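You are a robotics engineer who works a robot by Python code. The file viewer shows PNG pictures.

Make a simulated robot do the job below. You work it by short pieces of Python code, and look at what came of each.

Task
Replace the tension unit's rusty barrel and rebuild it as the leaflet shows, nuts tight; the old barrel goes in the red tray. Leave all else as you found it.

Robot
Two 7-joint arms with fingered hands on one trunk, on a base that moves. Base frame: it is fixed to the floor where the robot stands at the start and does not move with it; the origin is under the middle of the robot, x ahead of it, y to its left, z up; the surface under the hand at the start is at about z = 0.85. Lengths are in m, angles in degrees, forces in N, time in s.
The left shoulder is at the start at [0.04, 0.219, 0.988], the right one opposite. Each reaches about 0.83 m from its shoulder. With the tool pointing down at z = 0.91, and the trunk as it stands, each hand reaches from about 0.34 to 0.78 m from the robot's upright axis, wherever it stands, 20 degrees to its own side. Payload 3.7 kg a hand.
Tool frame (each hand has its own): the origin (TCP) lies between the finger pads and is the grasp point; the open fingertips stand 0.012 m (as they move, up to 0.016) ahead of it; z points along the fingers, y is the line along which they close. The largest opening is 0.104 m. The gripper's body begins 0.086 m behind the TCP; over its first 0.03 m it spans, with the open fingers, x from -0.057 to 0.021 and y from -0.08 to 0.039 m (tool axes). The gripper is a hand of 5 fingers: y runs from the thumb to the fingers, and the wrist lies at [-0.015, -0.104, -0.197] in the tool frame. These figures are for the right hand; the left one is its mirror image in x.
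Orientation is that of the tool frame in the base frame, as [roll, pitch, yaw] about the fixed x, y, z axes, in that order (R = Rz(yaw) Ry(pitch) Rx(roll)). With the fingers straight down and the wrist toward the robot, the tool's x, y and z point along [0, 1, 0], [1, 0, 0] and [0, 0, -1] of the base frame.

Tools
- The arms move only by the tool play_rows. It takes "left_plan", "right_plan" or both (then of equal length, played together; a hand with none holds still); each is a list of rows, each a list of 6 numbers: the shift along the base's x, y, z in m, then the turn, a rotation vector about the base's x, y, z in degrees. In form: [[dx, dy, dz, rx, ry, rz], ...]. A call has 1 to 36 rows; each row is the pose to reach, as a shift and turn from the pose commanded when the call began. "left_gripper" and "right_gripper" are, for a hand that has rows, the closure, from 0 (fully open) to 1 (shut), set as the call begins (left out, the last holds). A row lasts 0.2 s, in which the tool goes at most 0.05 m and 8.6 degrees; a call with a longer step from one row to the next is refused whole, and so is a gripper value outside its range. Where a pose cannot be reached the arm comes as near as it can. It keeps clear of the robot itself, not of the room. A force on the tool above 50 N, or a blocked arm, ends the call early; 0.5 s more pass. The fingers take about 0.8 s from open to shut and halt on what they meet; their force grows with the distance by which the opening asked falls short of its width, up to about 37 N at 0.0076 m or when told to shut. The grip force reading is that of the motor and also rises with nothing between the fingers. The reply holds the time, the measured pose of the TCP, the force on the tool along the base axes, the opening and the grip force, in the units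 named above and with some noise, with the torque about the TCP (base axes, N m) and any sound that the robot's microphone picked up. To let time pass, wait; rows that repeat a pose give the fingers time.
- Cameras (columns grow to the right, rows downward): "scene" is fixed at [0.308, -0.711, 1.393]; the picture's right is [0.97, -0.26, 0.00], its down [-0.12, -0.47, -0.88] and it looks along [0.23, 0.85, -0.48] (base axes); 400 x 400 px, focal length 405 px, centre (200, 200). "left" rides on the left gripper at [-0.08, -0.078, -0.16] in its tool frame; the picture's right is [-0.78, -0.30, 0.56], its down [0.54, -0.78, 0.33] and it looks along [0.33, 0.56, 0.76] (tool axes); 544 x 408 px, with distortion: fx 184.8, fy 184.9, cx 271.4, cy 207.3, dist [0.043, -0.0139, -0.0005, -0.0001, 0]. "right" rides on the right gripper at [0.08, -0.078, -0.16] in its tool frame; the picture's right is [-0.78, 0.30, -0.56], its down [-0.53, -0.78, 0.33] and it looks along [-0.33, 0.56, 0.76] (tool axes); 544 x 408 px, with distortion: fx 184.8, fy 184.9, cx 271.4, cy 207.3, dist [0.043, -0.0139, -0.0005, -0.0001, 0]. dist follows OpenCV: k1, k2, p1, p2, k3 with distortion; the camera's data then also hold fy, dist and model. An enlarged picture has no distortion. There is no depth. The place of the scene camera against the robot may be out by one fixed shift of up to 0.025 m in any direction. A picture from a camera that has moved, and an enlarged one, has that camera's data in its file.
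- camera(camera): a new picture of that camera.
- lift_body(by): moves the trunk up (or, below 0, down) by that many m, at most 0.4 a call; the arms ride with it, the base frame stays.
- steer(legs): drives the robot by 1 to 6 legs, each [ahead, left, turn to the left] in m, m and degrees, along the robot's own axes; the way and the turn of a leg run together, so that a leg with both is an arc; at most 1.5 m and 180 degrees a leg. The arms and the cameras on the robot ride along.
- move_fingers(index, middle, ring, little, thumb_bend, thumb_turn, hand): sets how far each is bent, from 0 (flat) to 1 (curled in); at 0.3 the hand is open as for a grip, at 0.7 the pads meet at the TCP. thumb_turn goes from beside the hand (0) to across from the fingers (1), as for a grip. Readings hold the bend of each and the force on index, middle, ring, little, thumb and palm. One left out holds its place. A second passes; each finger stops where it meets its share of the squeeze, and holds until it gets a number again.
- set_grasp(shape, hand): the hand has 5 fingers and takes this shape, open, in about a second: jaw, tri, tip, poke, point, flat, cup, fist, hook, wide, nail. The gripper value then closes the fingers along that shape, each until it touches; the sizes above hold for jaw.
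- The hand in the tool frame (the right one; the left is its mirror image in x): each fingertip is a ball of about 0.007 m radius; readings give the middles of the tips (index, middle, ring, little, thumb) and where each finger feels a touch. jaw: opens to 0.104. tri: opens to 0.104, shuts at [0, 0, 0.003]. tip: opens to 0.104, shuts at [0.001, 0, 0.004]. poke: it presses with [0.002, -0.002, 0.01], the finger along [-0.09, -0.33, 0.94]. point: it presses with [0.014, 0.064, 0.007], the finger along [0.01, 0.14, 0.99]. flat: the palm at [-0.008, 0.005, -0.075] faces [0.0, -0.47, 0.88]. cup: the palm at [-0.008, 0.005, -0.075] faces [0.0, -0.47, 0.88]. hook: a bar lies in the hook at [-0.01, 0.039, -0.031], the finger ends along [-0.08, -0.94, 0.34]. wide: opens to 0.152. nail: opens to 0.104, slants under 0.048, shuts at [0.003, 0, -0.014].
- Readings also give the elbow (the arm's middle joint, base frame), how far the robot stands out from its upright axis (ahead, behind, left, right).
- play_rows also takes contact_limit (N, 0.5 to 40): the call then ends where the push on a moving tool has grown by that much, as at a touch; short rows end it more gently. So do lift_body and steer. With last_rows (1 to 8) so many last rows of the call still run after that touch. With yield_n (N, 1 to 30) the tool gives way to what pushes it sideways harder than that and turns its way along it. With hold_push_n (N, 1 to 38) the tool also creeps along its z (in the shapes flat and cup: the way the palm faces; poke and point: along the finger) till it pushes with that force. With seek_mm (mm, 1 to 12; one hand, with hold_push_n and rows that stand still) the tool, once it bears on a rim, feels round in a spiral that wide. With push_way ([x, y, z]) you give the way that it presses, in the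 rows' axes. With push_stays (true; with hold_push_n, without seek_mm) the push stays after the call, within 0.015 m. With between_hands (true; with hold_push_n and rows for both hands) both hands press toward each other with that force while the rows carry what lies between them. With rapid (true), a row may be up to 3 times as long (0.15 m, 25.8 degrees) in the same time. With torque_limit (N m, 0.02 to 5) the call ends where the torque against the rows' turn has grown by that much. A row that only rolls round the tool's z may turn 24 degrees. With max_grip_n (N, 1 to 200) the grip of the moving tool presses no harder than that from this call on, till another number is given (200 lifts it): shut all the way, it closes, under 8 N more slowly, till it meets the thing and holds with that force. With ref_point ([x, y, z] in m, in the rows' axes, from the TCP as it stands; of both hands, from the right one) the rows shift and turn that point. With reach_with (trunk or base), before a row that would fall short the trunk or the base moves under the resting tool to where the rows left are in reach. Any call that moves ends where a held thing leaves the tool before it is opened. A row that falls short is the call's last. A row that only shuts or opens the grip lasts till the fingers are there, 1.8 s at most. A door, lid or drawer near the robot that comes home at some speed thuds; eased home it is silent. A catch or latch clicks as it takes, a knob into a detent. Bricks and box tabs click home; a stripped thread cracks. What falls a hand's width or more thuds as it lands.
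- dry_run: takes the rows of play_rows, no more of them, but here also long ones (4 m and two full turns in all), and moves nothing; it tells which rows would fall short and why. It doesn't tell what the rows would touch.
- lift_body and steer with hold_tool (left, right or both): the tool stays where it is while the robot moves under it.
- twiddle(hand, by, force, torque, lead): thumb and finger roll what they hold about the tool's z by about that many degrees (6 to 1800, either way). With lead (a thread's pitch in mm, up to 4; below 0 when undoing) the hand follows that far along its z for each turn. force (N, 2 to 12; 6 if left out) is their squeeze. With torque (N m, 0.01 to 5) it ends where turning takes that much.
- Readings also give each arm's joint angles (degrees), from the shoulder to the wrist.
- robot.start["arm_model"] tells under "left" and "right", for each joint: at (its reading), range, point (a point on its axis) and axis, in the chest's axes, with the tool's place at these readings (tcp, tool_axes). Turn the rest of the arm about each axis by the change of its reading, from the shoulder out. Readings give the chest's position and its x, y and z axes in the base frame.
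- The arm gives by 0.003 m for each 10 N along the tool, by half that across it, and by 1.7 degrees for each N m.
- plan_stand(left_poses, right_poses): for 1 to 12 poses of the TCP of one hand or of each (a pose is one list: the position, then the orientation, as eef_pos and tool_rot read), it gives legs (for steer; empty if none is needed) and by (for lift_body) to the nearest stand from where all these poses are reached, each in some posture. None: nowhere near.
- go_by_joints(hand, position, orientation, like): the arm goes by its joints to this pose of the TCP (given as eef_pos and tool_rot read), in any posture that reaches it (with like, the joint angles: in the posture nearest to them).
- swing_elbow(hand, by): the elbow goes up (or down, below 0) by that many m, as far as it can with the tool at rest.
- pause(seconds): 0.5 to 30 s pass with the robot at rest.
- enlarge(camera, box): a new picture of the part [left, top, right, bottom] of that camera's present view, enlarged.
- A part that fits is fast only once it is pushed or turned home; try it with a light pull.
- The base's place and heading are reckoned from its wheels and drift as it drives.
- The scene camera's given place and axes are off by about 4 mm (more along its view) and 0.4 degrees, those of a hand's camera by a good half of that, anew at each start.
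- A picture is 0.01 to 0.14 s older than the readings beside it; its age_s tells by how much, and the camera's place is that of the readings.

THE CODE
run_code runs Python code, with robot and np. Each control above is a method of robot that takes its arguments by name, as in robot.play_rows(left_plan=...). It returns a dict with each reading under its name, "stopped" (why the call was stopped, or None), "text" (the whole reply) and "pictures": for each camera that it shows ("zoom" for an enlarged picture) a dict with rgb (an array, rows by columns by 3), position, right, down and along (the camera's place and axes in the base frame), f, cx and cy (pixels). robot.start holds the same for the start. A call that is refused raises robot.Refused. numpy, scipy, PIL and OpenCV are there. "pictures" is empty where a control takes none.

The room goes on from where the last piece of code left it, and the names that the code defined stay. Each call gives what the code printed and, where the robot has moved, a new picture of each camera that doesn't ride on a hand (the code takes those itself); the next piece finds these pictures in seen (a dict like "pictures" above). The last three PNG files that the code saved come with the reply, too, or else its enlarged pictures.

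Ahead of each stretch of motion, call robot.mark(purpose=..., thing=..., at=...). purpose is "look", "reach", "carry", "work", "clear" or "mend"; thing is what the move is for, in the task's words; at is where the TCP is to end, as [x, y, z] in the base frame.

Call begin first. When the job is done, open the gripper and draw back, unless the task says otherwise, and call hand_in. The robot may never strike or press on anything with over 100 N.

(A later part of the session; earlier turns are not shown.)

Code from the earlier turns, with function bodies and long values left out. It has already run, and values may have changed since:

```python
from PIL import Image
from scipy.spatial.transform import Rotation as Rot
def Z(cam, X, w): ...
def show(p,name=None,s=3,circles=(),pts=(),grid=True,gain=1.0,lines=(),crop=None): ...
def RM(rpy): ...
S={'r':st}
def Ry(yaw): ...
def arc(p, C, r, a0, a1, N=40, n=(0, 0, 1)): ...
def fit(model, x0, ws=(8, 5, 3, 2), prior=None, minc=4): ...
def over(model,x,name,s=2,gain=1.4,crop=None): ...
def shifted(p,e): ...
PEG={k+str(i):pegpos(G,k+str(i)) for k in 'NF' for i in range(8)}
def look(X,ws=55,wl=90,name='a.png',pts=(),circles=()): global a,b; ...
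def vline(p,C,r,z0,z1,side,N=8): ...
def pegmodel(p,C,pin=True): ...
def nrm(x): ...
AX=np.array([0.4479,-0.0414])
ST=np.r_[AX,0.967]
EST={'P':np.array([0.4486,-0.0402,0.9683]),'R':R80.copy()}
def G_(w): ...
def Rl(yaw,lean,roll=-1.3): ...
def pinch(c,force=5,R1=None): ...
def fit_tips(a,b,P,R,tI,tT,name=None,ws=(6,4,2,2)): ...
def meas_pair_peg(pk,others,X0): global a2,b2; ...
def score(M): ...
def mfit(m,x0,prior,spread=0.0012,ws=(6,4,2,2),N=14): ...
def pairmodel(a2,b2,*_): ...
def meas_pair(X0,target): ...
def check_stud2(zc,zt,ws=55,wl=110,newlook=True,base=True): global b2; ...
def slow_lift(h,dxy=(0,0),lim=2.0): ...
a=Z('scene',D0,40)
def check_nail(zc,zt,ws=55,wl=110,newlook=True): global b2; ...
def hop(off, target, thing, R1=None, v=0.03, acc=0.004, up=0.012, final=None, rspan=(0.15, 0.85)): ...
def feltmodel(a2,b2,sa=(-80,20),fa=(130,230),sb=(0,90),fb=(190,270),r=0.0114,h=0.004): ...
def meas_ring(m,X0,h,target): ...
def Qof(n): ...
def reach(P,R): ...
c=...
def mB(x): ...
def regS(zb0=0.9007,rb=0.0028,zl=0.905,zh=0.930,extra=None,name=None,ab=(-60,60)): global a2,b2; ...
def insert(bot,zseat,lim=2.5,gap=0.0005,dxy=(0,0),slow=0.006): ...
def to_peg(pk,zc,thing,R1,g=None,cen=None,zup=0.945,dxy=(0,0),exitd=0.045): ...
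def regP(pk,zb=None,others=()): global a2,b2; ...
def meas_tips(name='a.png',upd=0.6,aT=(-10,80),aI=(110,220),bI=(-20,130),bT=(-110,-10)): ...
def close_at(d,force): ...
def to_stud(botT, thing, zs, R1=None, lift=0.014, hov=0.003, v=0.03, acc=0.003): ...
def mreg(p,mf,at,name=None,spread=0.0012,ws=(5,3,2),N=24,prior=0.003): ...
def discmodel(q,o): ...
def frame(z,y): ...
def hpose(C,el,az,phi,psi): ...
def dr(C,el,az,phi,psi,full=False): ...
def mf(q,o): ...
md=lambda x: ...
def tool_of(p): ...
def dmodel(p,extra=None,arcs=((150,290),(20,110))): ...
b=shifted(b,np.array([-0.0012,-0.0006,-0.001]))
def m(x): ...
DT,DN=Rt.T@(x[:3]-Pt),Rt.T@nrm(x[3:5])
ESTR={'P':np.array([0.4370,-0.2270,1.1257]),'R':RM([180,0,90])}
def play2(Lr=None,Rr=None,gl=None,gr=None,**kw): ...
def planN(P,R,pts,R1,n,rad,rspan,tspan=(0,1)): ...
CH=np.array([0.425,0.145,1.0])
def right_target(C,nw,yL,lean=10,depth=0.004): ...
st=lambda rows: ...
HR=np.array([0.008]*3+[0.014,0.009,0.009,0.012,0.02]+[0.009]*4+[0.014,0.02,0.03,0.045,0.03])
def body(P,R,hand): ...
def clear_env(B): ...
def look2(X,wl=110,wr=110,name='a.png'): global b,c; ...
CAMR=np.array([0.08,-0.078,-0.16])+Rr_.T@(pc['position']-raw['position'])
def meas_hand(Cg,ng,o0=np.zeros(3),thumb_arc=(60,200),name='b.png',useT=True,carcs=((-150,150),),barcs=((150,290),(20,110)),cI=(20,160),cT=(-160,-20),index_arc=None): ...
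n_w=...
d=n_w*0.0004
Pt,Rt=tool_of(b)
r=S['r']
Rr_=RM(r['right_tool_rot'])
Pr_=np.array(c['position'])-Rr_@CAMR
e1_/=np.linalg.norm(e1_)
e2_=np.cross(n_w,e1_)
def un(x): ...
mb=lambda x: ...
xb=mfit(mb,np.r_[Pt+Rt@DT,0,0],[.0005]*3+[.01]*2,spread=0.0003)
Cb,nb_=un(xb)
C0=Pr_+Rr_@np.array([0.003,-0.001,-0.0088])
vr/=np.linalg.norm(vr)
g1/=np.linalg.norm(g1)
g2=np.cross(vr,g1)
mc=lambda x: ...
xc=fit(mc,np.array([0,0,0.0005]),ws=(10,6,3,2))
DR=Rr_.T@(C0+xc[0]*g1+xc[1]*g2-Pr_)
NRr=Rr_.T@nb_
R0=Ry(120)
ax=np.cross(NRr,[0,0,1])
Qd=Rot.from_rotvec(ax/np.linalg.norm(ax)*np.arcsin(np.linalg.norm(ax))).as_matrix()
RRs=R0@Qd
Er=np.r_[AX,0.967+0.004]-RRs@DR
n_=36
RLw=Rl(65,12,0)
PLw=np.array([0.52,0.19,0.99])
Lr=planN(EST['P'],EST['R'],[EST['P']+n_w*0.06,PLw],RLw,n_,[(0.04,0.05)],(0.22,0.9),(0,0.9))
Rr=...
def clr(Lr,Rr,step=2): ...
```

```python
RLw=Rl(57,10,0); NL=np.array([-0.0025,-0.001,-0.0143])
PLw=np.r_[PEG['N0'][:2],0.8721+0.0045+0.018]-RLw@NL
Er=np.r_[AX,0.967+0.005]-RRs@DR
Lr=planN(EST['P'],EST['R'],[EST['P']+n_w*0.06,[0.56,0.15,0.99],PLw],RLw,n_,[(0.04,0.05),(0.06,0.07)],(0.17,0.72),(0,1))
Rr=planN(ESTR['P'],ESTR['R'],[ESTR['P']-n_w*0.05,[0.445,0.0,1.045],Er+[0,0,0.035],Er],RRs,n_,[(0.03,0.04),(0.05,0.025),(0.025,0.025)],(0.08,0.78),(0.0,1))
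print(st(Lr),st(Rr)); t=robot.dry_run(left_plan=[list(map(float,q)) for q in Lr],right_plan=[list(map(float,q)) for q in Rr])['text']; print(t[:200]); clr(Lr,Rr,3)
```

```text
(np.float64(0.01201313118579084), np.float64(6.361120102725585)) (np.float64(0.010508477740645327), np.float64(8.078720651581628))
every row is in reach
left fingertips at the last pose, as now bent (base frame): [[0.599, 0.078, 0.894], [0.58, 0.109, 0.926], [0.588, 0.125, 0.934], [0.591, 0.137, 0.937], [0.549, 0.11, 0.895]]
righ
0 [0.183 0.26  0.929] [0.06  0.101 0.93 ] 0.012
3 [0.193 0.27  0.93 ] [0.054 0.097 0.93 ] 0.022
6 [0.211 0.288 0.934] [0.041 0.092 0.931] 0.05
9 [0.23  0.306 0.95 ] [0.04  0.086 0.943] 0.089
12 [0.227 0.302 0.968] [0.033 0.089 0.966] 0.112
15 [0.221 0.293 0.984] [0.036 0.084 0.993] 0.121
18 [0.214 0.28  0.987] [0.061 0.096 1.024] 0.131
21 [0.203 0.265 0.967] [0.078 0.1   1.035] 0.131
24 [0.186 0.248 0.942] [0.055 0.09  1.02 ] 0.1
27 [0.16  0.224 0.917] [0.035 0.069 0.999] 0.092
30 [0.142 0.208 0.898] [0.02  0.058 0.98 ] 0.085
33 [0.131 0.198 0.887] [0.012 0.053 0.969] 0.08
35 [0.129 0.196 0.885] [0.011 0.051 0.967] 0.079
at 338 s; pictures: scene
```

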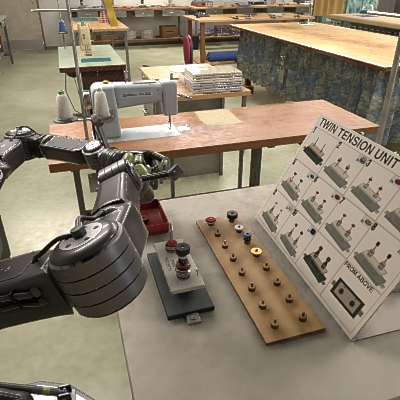

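```python
robot.mark(purpose='carry',thing='lower disc',at=list(map(float,np.r_[AX,0.917]-RRs@DR)))
r=play2(Lr,Rr)
print(r['left_joint angles'],r['right_joint angles'])
def lookR(X,ws=55,wr=110,name='a.png'):
    global a,c
    a=Z('scene',X,ws); c=Z('right',X,wr)
    ims=[Image.fromarray(show(q,None,s,gain=1.35)) for q,s in((a,2),(c,1.95))]
    Sx=Image.new('RGB',(800+1060,800)); Sx.paste(ims[0],(0,0)); Sx.paste(ims[1],(800,0)); Sx.save(name)
lookR(ST+[0,0,0.002])
```

```text
t 346.5 stop None {}
  left [0.5736, 0.0938, 0.8793] [179.9, 9.9, 57.3] F [-0.2, 0.3, -0.8] open 0.0434 ff 0.1 0.0 tips [-0.0021, 0.0291, -0.0146] [-0.0022, -0.0301, -0.0152] []
  right [0.4466, -0.041, 0.9655] [179.3, -9.8, 120.0] F [0.0, -0.1, -0.3] open 0.0242 ff 7.7 4.3 tips [0.0021, 0.0191, -0.0139] [0.0022, -0.0198, -0.0152] [[0.0009, 0.0145, -0.0093], [0.0053, -0.0153, -0.0077]]
[83.8, 34.0, -64.6, 84.8, 80.6, -73.1, 18.7] [113.0, 39.1, -85.9, 109.4, -86.9, 68.0, -131.4]
at 346 s; pictures: scene, a.png
```

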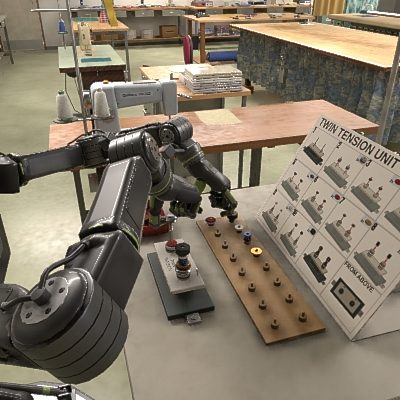

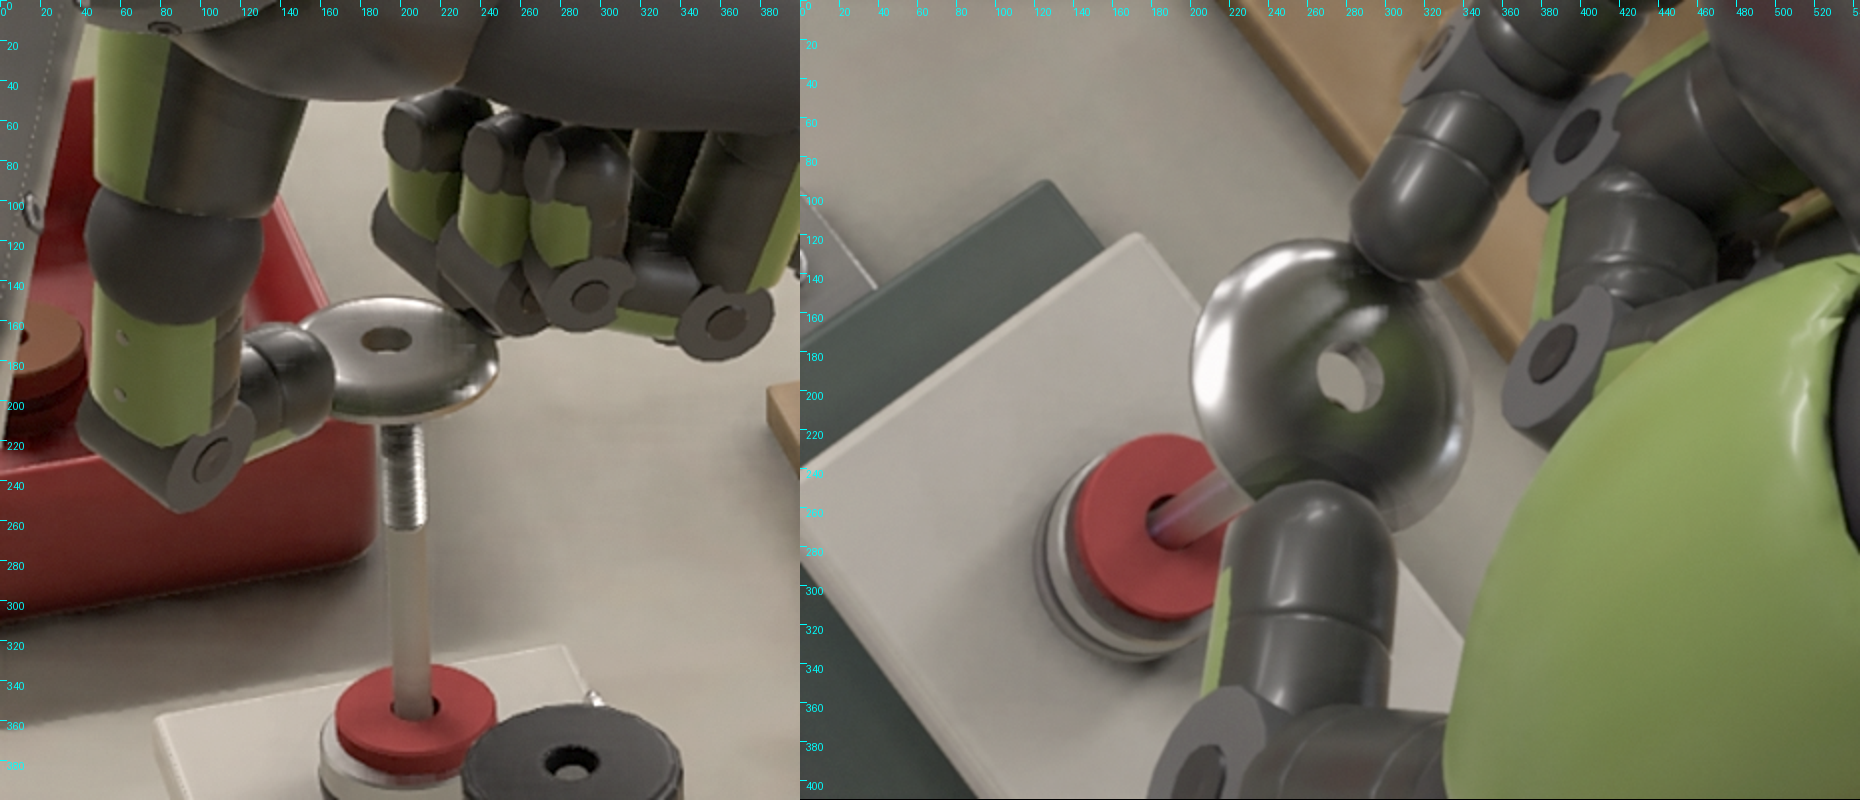

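```python
SA=np.array([0.0001,-0.0001,-0.0002]); a2=shifted(a,SA)
mf_=lambda x:[(a2,arc(a2,np.r_[x[:2],0.9167],0.0114,100,160),0),(a2,arc(a2,np.r_[x[:2],0.9167],0.0114,205,270),0),(a2,arc(a2,np.r_[x[:2],0.9130],0.0114,-80,20),0),(a2,arc(a2,np.r_[x[:2],0.9169],0.0035,-100,100),0)]
FC=fit(mf_,AX.copy(),ws=(6,4,2,2)); print('felt centre - axis',(FC-AX)*1000)
def regR(name='b.png'):
    def mf(q,o):
        C=np.r_[AX,0]+o; F=np.r_[FC,0]+o
        return [(q,vline(q,C,0.0028,0.920+o[2],0.934+o[2],s_,N=30),0) for s_ in(1,-1)]+[(q,arc(q,F+[0,0,0.9167],0.0114,215,275),0),(q,arc(q,F+[0,0,0.9130],0.0114,-80,80),0),(q,arc(q,F+[0,0,0.9169],0.0035,-90,90,N=20),0)]
    c2,e=mreg(c,mf,np.r_[AX,0.93],name,spread=0.0018); print('regR',e); return c2
c2=regR()
def mD(x):
    n=nrm(x[3:5]); B=x[:3]
    return [(a2,arc(a2,B+n*0.0041,0.0035,0,360,n=n),0),(c2,arc(c2,B+n*0.0041,0.0035,0,360,n=n),0),(a2,arc(a2,B+n*0.0002,0.0157,-30,80,n=n),0),
            (c2,arc(c2,B+n*0.0003,0.0158,-100,30,n=n),0),(c2,arc(c2,B+n*0.0012,0.0158,130,210,n=n),0),(a2,arc(a2,B+n*0.0016,0.0158,140,230,n=n),0)]
x=mfit(mD,np.r_[AX+[-0.002,0],0.974,0,0],[.02]*3+[.002]*2,spread=0.0015); over(mD,x,'a.png',1.8); bot,n=x[:3],nrm(x[3:5]); print('bottom-ST',(bot-ST)*1000,n, 'pred n',-RM(S['r']['right_tool_rot'])@NRr)
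Rr_=RM(S['r']['right_tool_rot']); Pr_=np.array(c2['position'])-Rr_@CAMR; print('in tool',Rr_.T@(bot-Pr_),DR)
```

```text
felt centre - axis [0.4707 0.4722]
mreg [(np.float64(5.57), array([1.9, 0.1])), (np.float64(5.5), array([1.8, 0. ])), (np.float64(2.5), array([-1.2,  0.8]))]
regR [0.0002 0.0019 0.    ]
scores [np.float64(5.26), np.float64(5.23), np.float64(4.88), np.float64(4.85), np.float64(4.81)]
bottom-ST [-0.9651  2.6916  6.3171] [0.0357 0.0437 0.9984] pred n [ 0.0036 -0.0071  1.    ]
in tool [ 0.0015 -0.0009 -0.009 ] [ 0.0021 -0.0011 -0.0092]
at 346 s; pictures: b.png, a.png
```

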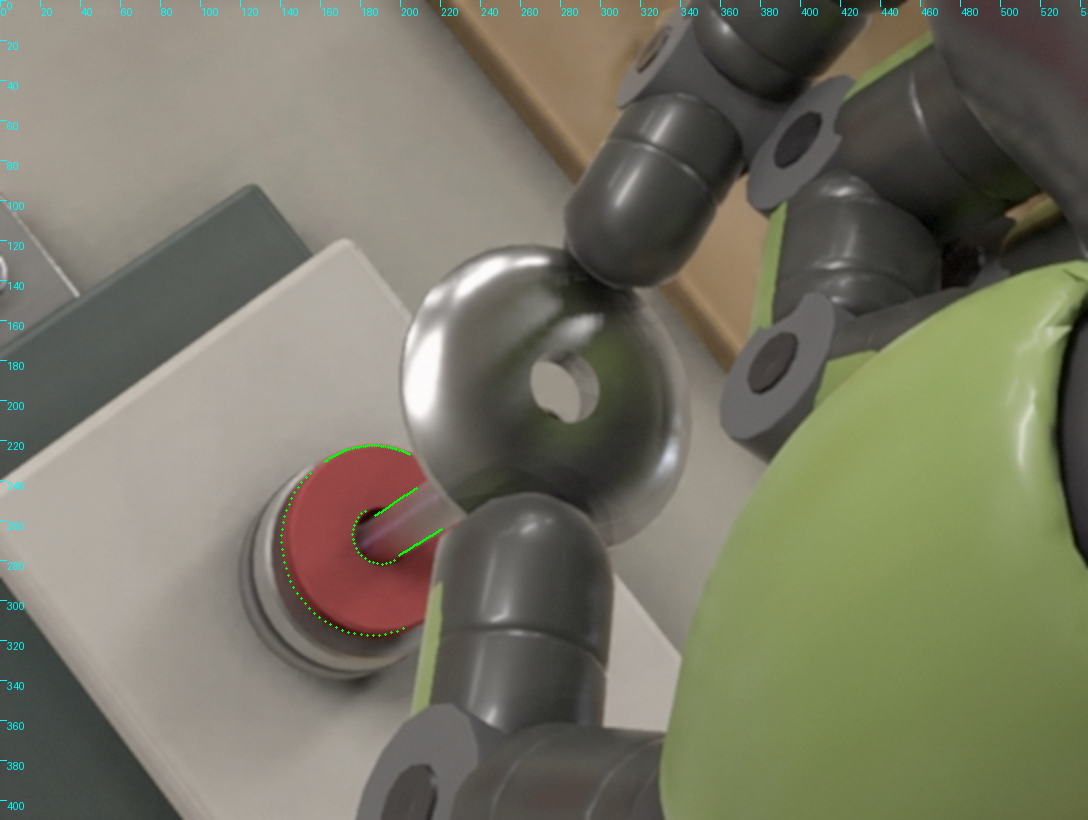

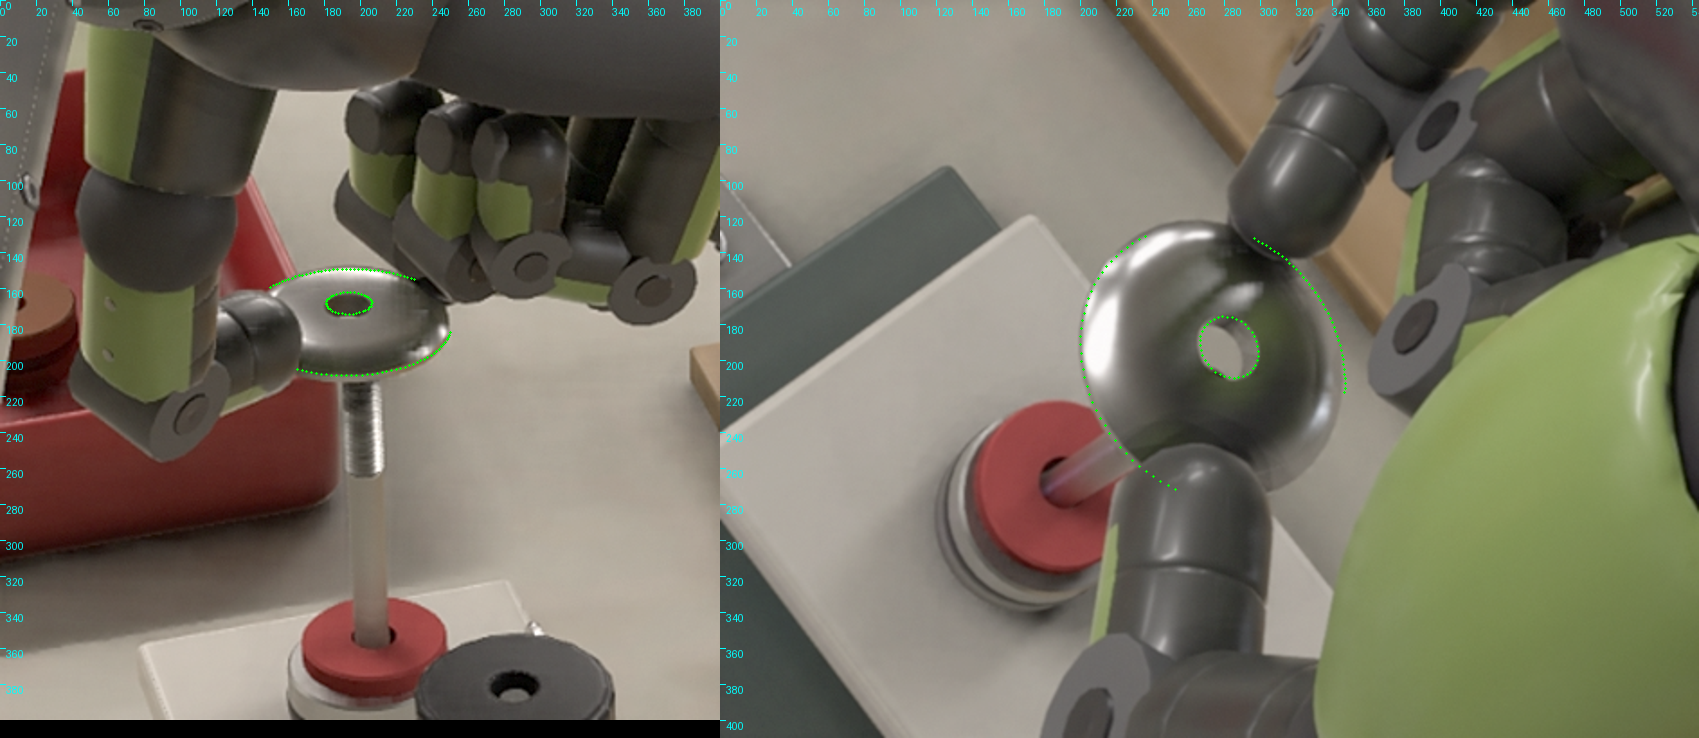

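```python
d=np.array([0.0008,-0.0024,-0.0044])
r=play2(None,[np.r_[d*k,0,0,0] for k in (0.26,0.74,1)])
lookR(ST+[0,0,0.002]); a2=shifted(a,SA); c2=regR()
def mD(x):
    n=nrm(x[3:5]); B=x[:3]
    return [(a2,arc(a2,B+n*0.0041,0.0035,0,360,n=n),0),(c2,arc(c2,B+n*0.0041,0.0035,0,360,n=n),0),(a2,arc(a2,B+n*0.0001,0.0156,-30,80,n=n),0),
            (c2,arc(c2,B+n*0.0003,0.0158,-100,30,n=n),0),(c2,arc(c2,B+n*0.0010,0.0156,130,210,n=n),0),(a2,arc(a2,B+n*0.0018,0.0158,140,230,n=n),0)]
x=mfit(mD,np.r_[AX,0.969,0,0],[.02]*3+[.0002]*2,spread=0.001); over(mD,x,'a.png',1.8); bot,n=x[:3],nrm(x[3:5]); print('bottom-ST',(bot-ST)*1000,n,'top-ST',(bot+n*0.0041-ST)*1000)
```

```text
t 347.2 stop None {}
  left [0.5736, 0.0938, 0.8792] [179.9, 9.9, 57.3] F [0.2, 0.6, 0.1] open 0.0434 ff 0.1 0.0 tips [-0.0021, 0.0291, -0.0146] [-0.0022, -0.0301, -0.0152] []
  right [0.4484, -0.0426, 0.9602] [179.3, -9.8, 120.0] F [0.5, 1.0, 0.2] open 0.0242 ff 7.6 4.3 tips [0.0021, 0.0191, -0.0139] [0.0022, -0.0198, -0.0152] [[0.0009, 0.014, -0.0087], [0.0061, -0.0145, -0.0084]]
mreg [(np.float64(5.5), array([ 1. , -0.7])), (np.float64(5.48), array([ 1. , -0.7])), (np.float64(5.25), array([ 0.8, -0.6]))]
regR [-0.0006  0.001  -0.0003]
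scores [np.float64(5.22), np.float64(5.22), np.float64(5.22), np.float64(5.22), np.float64(5.22)]
bottom-ST [-0.0277  0.3908  1.8951] [0.0653 0.054  0.9964] top-ST [0.2401 0.612  5.9804]
at 347 s; pictures: scene, b.png, a.png
```

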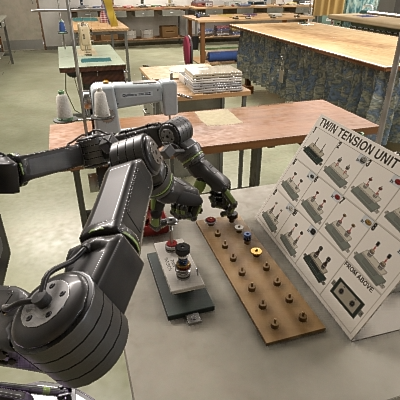

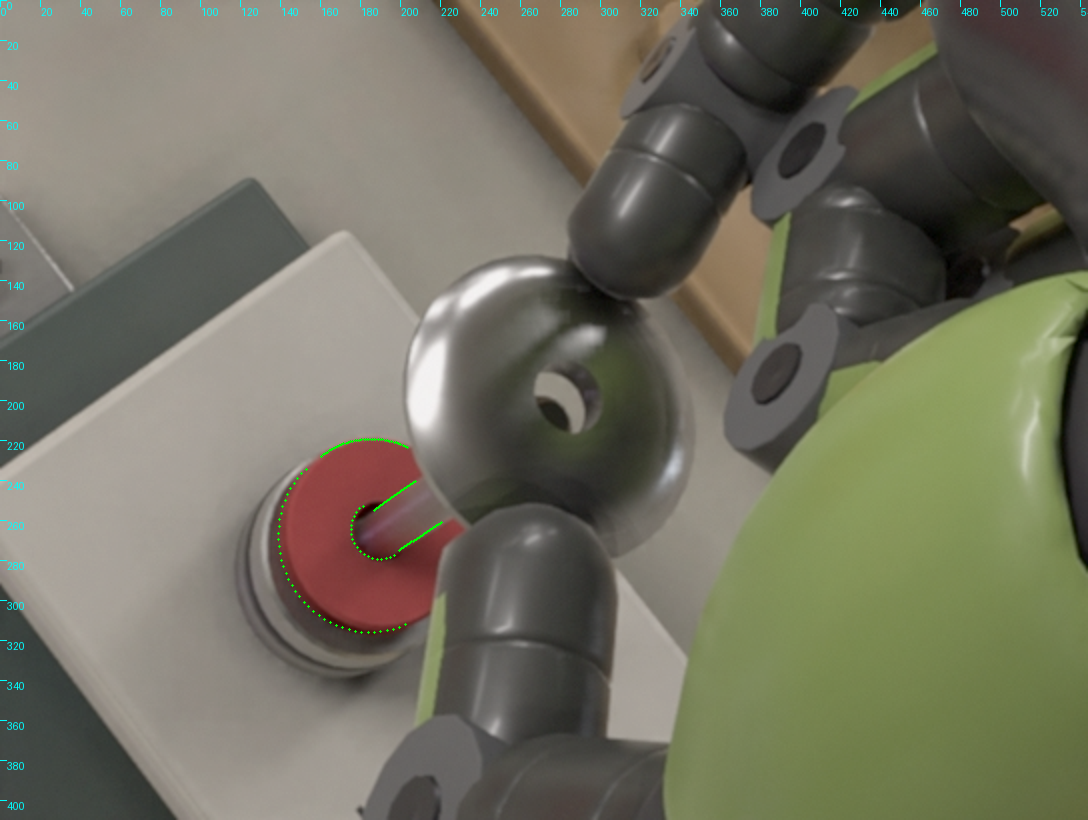

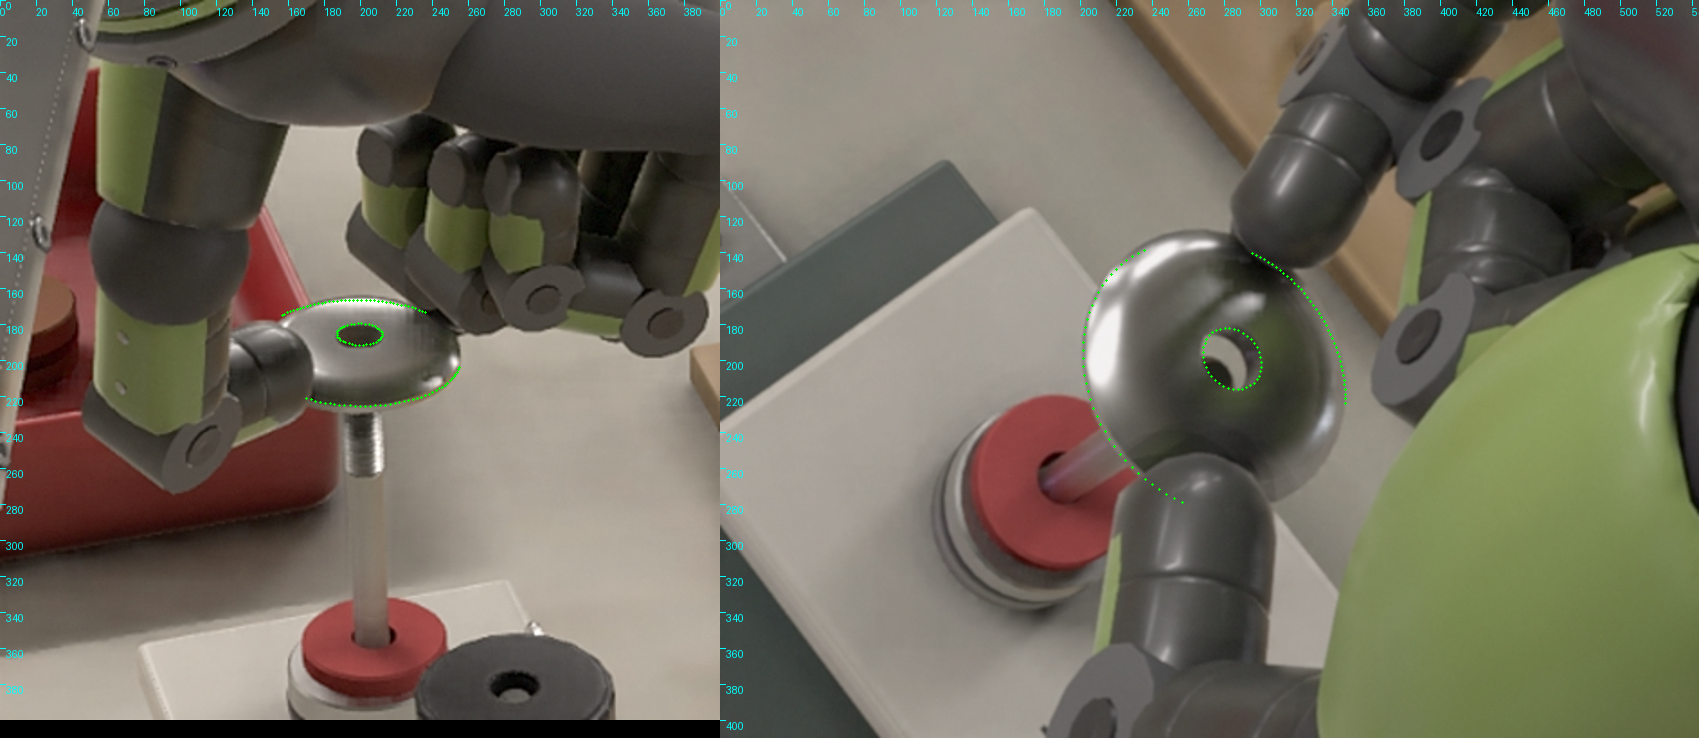

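```python
def ins_rows(bot,zseat,gap,dxy=(0,0),slow=0.006):
    d=np.r_[AX+dxy,0]-bot; H=bot[2]-zseat-gap
    zs=[0.0003]+list(np.arange(0.0015,min(slow,H),0.0015)); n_=int(np.ceil((H-0.002-zs[-1])/0.0045))
    if n_>0: zs+=list(np.linspace(zs[-1],H-0.002,n_+1)[1:])
    return [[d[0],d[1],-z,0,0,0] for z in zs+[H]]
P0_=ESTR['P'].copy()
r=play2(None,ins_rows(bot+[0.0001,0.0001,0],0.9169,0.0008),contact_limit=2.0)
print(ESTR['P']-P0_)
lookR(np.r_[AX,0.922])
```

```text
t 350.7 stop None {}
  left [0.5736, 0.0937, 0.8793] [179.9, 9.9, 57.3] F [0.2, 0.0, -1.1] open 0.0434 ff 0.0 0.0 tips [-0.0021, 0.0291, -0.0146] [-0.0022, -0.0301, -0.0152] []
  right [0.4495, -0.0415, 0.9093] [179.3, -9.8, 120.0] F [0.3, 0.9, -0.4] open 0.0242 ff 7.9 4.4 tips [0.0021, 0.0191, -0.0139] [0.0022, -0.0198, -0.0152] [[0.0003, 0.0136, -0.009], [0.0047, -0.0145, -0.0076]]
[-0.0001 -0.0005 -0.0512]
at 351 s; pictures: scene, a.png
```

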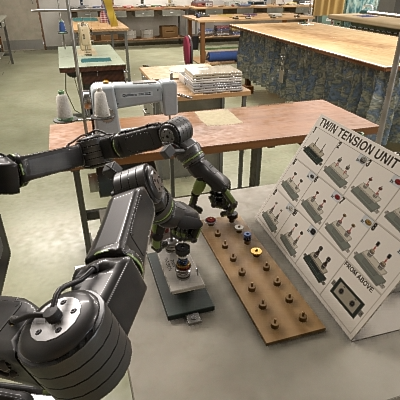

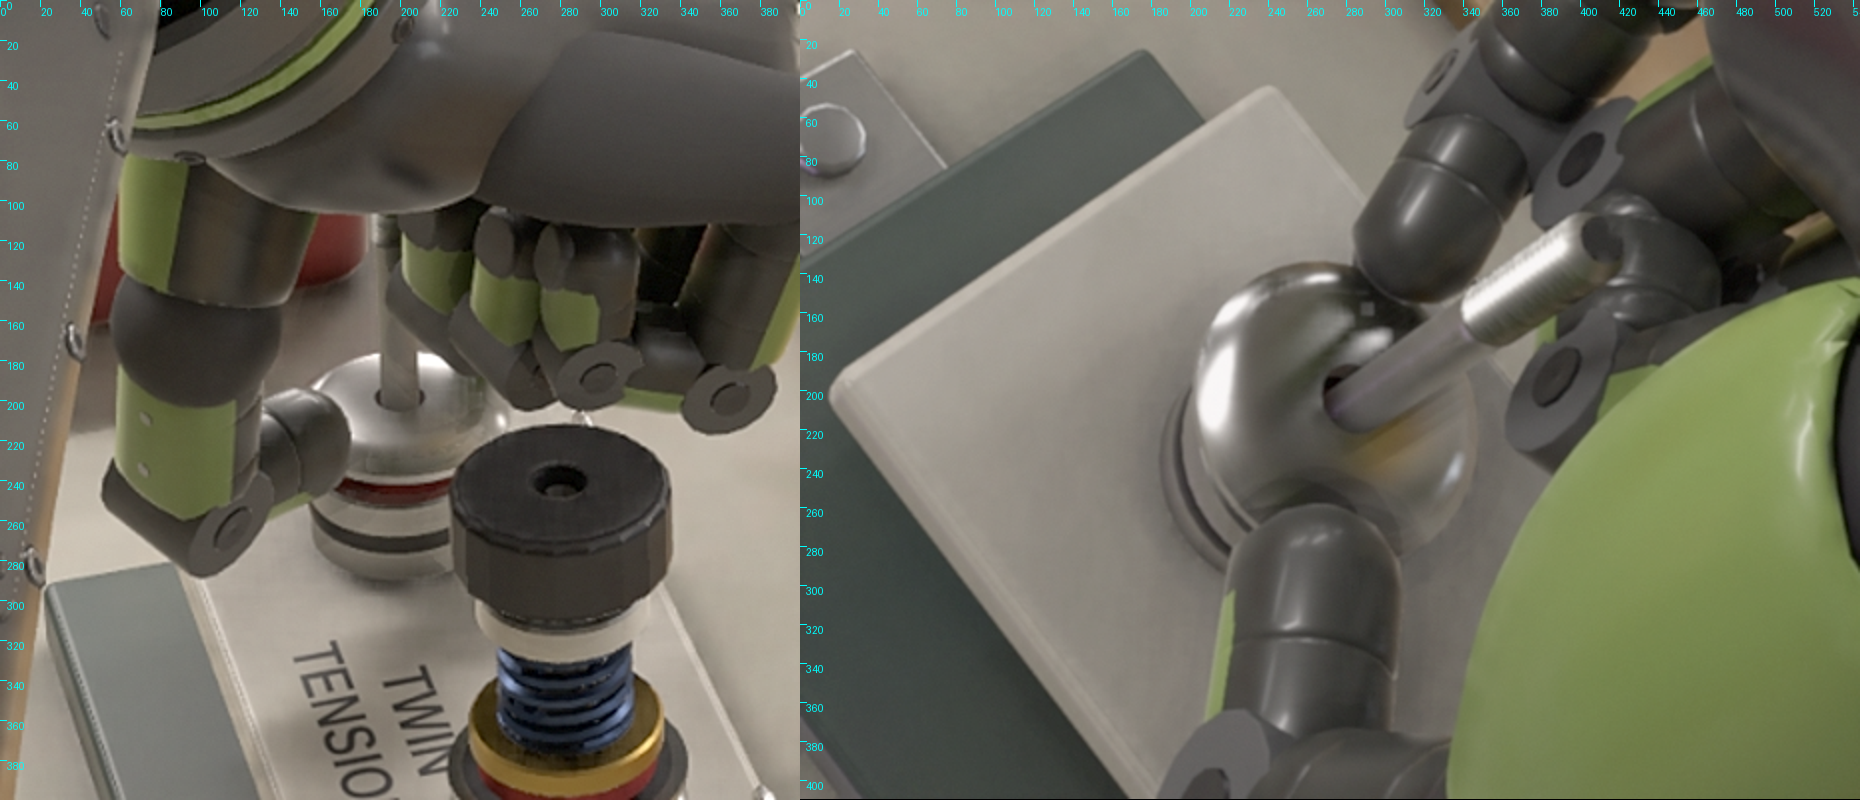

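```python
look(PEG['N0']+[0,0,0.004],60,110,name='c.png')
def mf(q,o):
    C=PEG['N0']+o
    return [(q,arc(q,C-[0,0,0.0003],0.0022,0,360,N=30),0)]+pegmodel(q,PEG['N1']+o)
b2,e=mreg(b,mf,PEG['N0'],'b.png'); print(e); a2=shifted(a,np.array([-0.0002,0,-0.0001]))
Pt,Rt=tool_of(b2); print('tcp by cam',Pt,'est',EST['P'],'read',S['r']['left_eef_pos'])
def mp(x):
    F=np.r_[x[:2],0.8762]; D=np.r_[x[2:4],0.8721]
    return [(b2,arc(b2,F-[0,0,0.0003],0.0114,150,260),0),(b2,arc(b2,F-[0,0,0.004],0.0114,-20,80),0),(b2,arc(b2,D,0.0155,150,250),0),(b2,arc(b2,D,0.0134,20,100),0),
            (a2,arc(a2,F-[0,0,0.0003],0.0114,110,250),0),(a2,arc(a2,D-[0,0,0.0012],0.0156,-60,60),0)]
x=fit(mp,np.r_[PEG['N0'][:2],PEG['N0'][:2]],ws=(8,5,3,2)); over(mp,x,'a.png',1.8); print('felt',(x[:2]-PEG['N0'][:2])*1000,'disc',(x[2:]-PEG['N0'][:2])*1000); UD=np.r_[x[2:],0.8721]; UF=x[:2].copy()
```

```text
mreg [(np.float64(4.3), array([ 0.5, -1.3])), (np.float64(4.28), array([ 0.5, -1.3])), (np.float64(3.43), array([-0.1,  0.2]))]
[-0.0011  0.0005 -0.0006]
tcp by cam [0.5733 0.0946 0.8805] est [0.5733 0.093  0.8801] read [0.5736, 0.0937, 0.8793]
felt [-0.4004  0.1384] disc [-0.712  -0.3933]
at 351 s; pictures: c.png, b.png, a.png
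```

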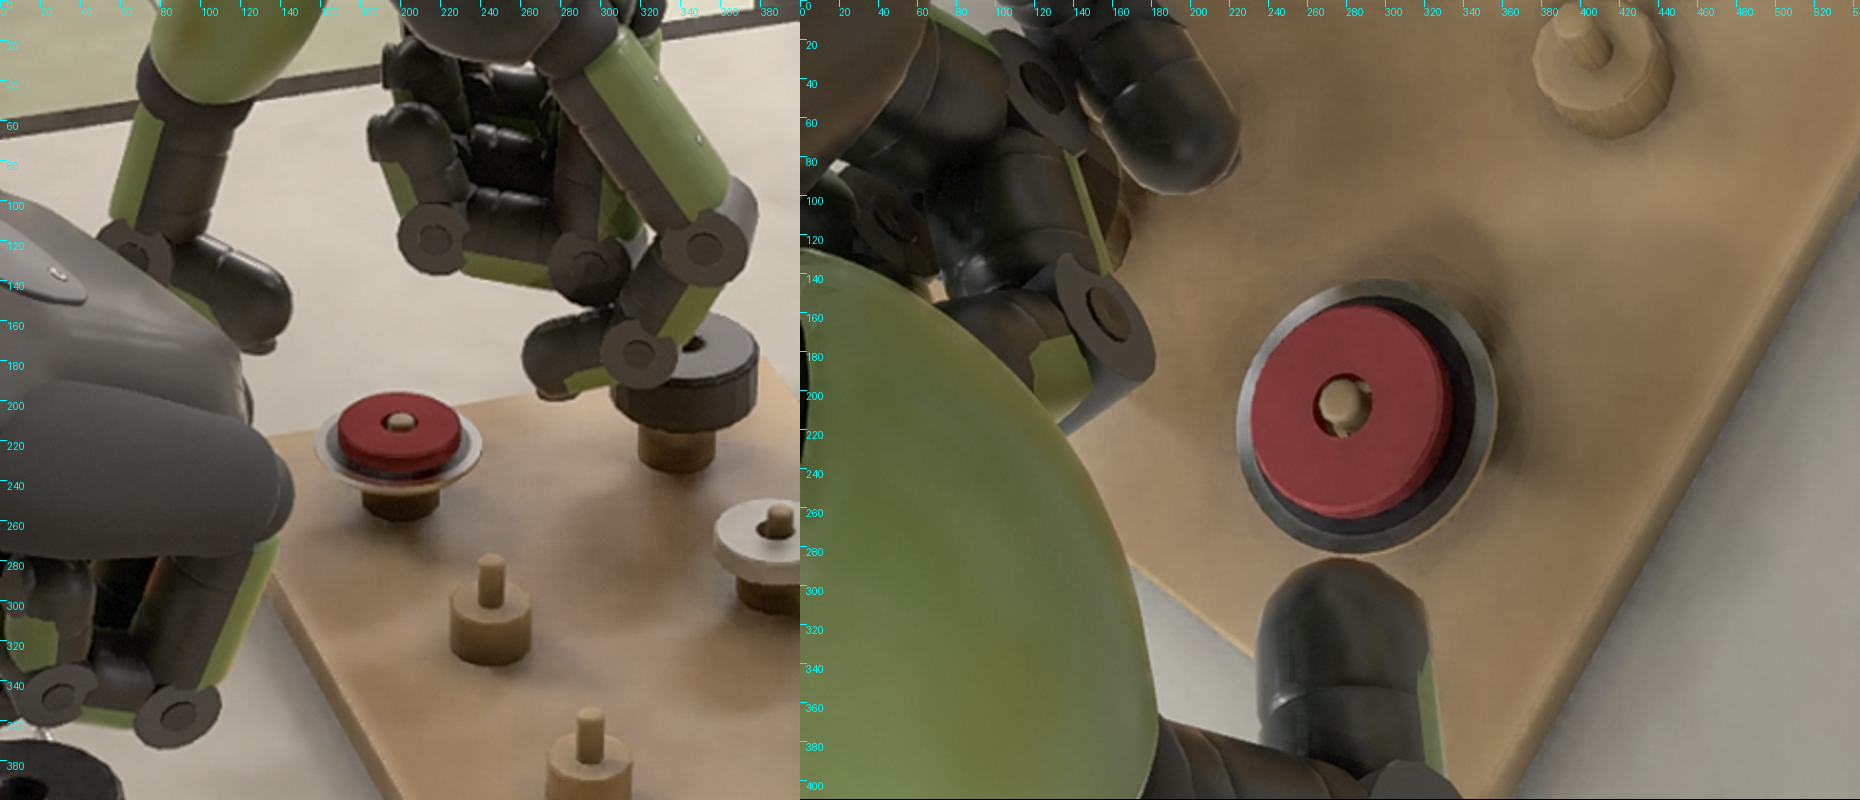

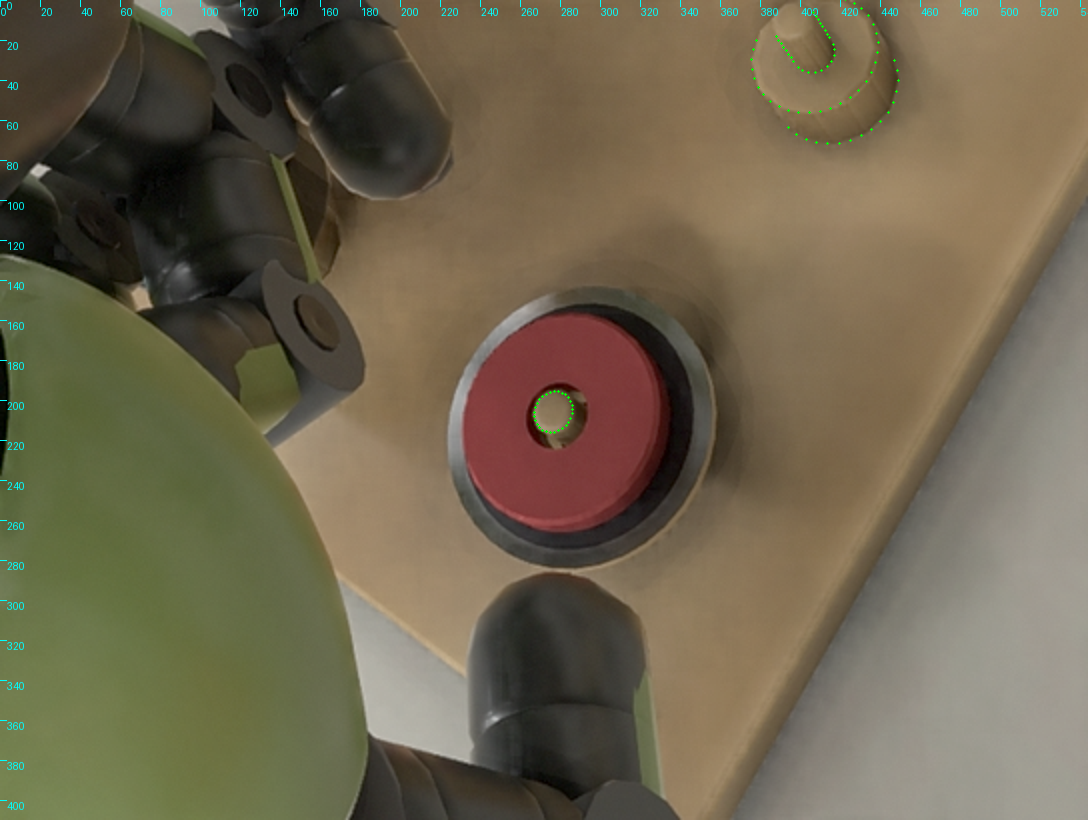

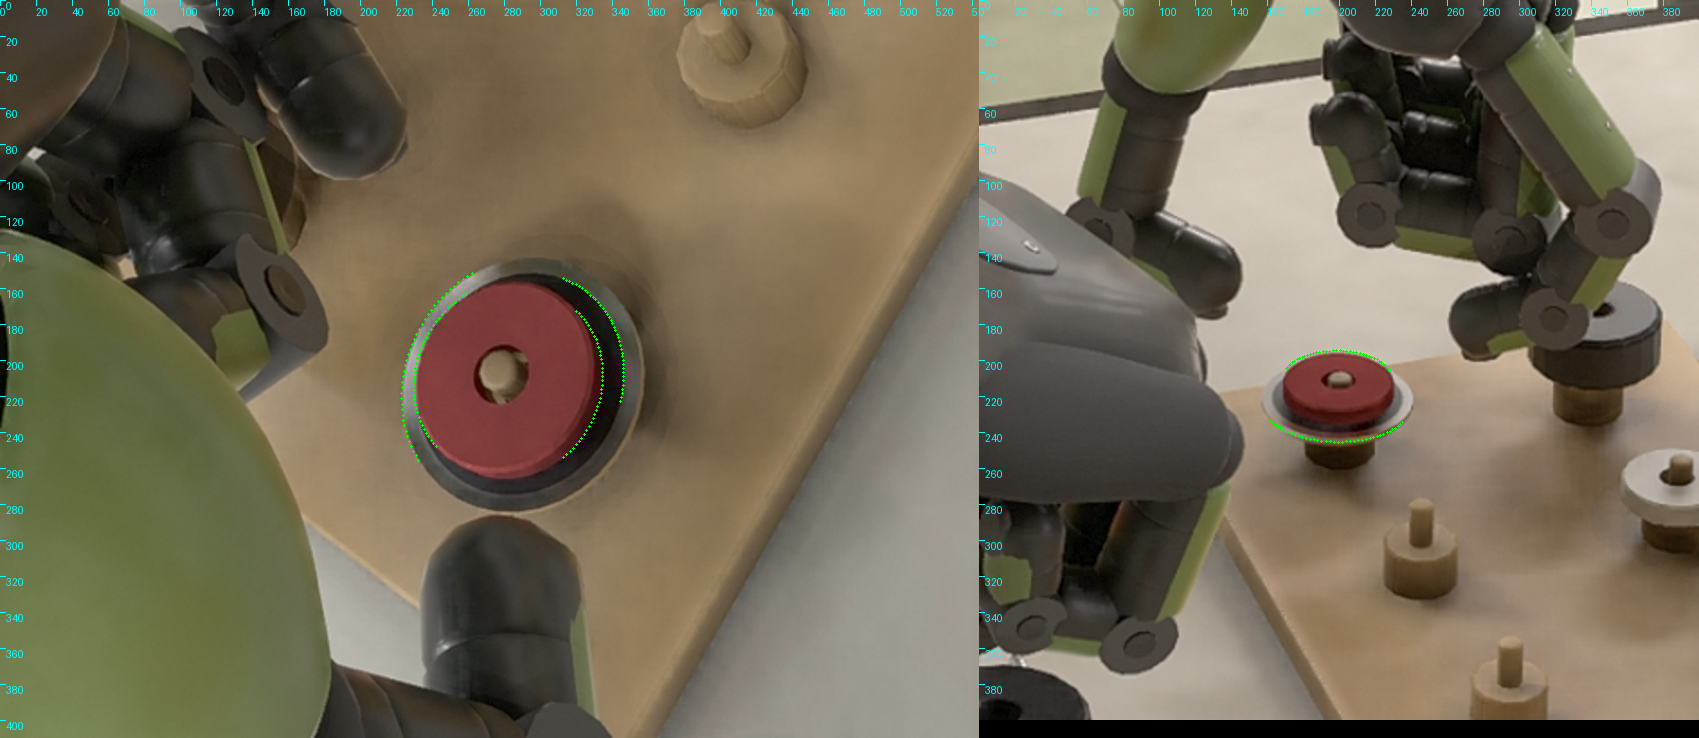

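```python
robot.mark(purpose='clear',thing='lower disc',at=[0.437,-0.227,1.126])
r=play2(None,[[0]*6],gr=G_(0.042))
EST['P']=np.array([0.5733,0.0941,0.8802])
E=np.r_[UD[:2],0.8721+0.0037]-RLw@NL
n_=24
Lr=planN(EST['P'],EST['R'],[E],RLw,n_,[],(0,1),(0.55,1))
Rr=planN(ESTR['P'],ESTR['R'],[[*ESTR['P'][:2],1.04],[0.437,-0.227,1.126]],Ry(90),n_,[(0.05,0.07)],(0.45,1),(0,1))
print(st(Rr)); clr(Lr,Rr,3)
r=play2(Lr,Rr)
look(PEG['N0'],55,100,name='c.png')
b2,e=mreg(b,mf,PEG['N0'],None); print(e); a2=shifted(a,np.array([-0.0002,0,-0.0001]))
I,T=meas_tips(aT=(-70,40),aI=(130,240),bI=(30,160),bT=(-170,-20)); print('mid - disc',((I+T)/2-UD)*1000, EST['R'].T@((I+T)/2-UD)*1000)
z=Z('scene',np.r_[AX,0.925],50); show(z,'b.png',2,gain=1.3)
```

```text
t 352.0 stop None {}
  left [0.5736, 0.0937, 0.8792] [179.9, 9.9, 57.3] F [-0.1, 0.1, 1.2] open 0.0434 ff 0.0 0.1 tips [-0.0021, 0.0291, -0.0146] [-0.0022, -0.0301, -0.0152] []
  right [0.4495, -0.0415, 0.9095] [179.3, -9.8, 120.0] F [-0.3, 0.0, 0.7] open 0.0413 ff 0.1 0.1 tips [0.0015, 0.0277, -0.0131] [0.0005, -0.0284, -0.0148] []
(np.float64(0.020151160128015863), np.float64(3.560125708794813))
0 [0.13  0.197 0.885] [0.005 0.021 0.913] 0.097
3 [0.13  0.197 0.885] [0.005 0.037 0.936] 0.088
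6 [0.13  0.197 0.885] [0.019 0.055 0.978] 0.081
9 [0.13  0.197 0.885] [0.068 0.079 1.031] 0.085
12 [0.13  0.197 0.885] [0.115 0.102 1.07 ] 0.138
15 [0.128 0.196 0.882] [0.162 0.127 1.095] 0.199
18 [0.124 0.193 0.874] [0.207 0.153 1.116] 0.253
21 [0.12  0.19  0.868] [0.237 0.175 1.128] 0.289
23 [0.12  0.19  0.866] [0.244 0.18  1.131] 0.297
t 357.3 stop None {}
  left [0.573, 0.0898, 0.8603] [179.9, 9.9, 57.3] F [0.6, 0.0, 0.3] open 0.0434 ff 0.0 0.1 tips [-0.0021, 0.0291, -0.0146] [-0.0022, -0.0301, -0.0152] []
  right [0.4361, -0.2255, 1.1276] [-179.6, 0.0, 89.8] F [0.8, -0.2, -0.8] open 0.0413 ff 0.0 0.0 tips [0.0015, 0.0277, -0.0131] [0.0005, -0.0284, -0.0148] []
mreg [(np.float64(2.83), array([ 1.6, -1. ])), (np.float64(2.25), array([0.5, 0.5])), (np.float64(2.18), array([1. , 0.6]))]
[-0.001   0.0016 -0.0005]
scores [np.float64(5.94), np.float64(5.94), np.float64(5.94), np.float64(5.94), np.float64(5.94)]
vision [0.5728 0.0913 0.8617] [ 0.0001 -0.0005] est [0.5726 0.0926 0.8613] read [0.573, 0.0898, 0.8603] cam [0.5742 0.0892 0.8608] 
 I [0.5977 0.0757 0.8765] T [0.5476 0.1083 0.8771] mid [0.5726 0.092  0.8768]
mid - disc [ 0.8624 -1.148   4.6745] [-1.2973  1.3486 -4.5178]
at 357 s; pictures: scene, c.png, a.png, b.png
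```

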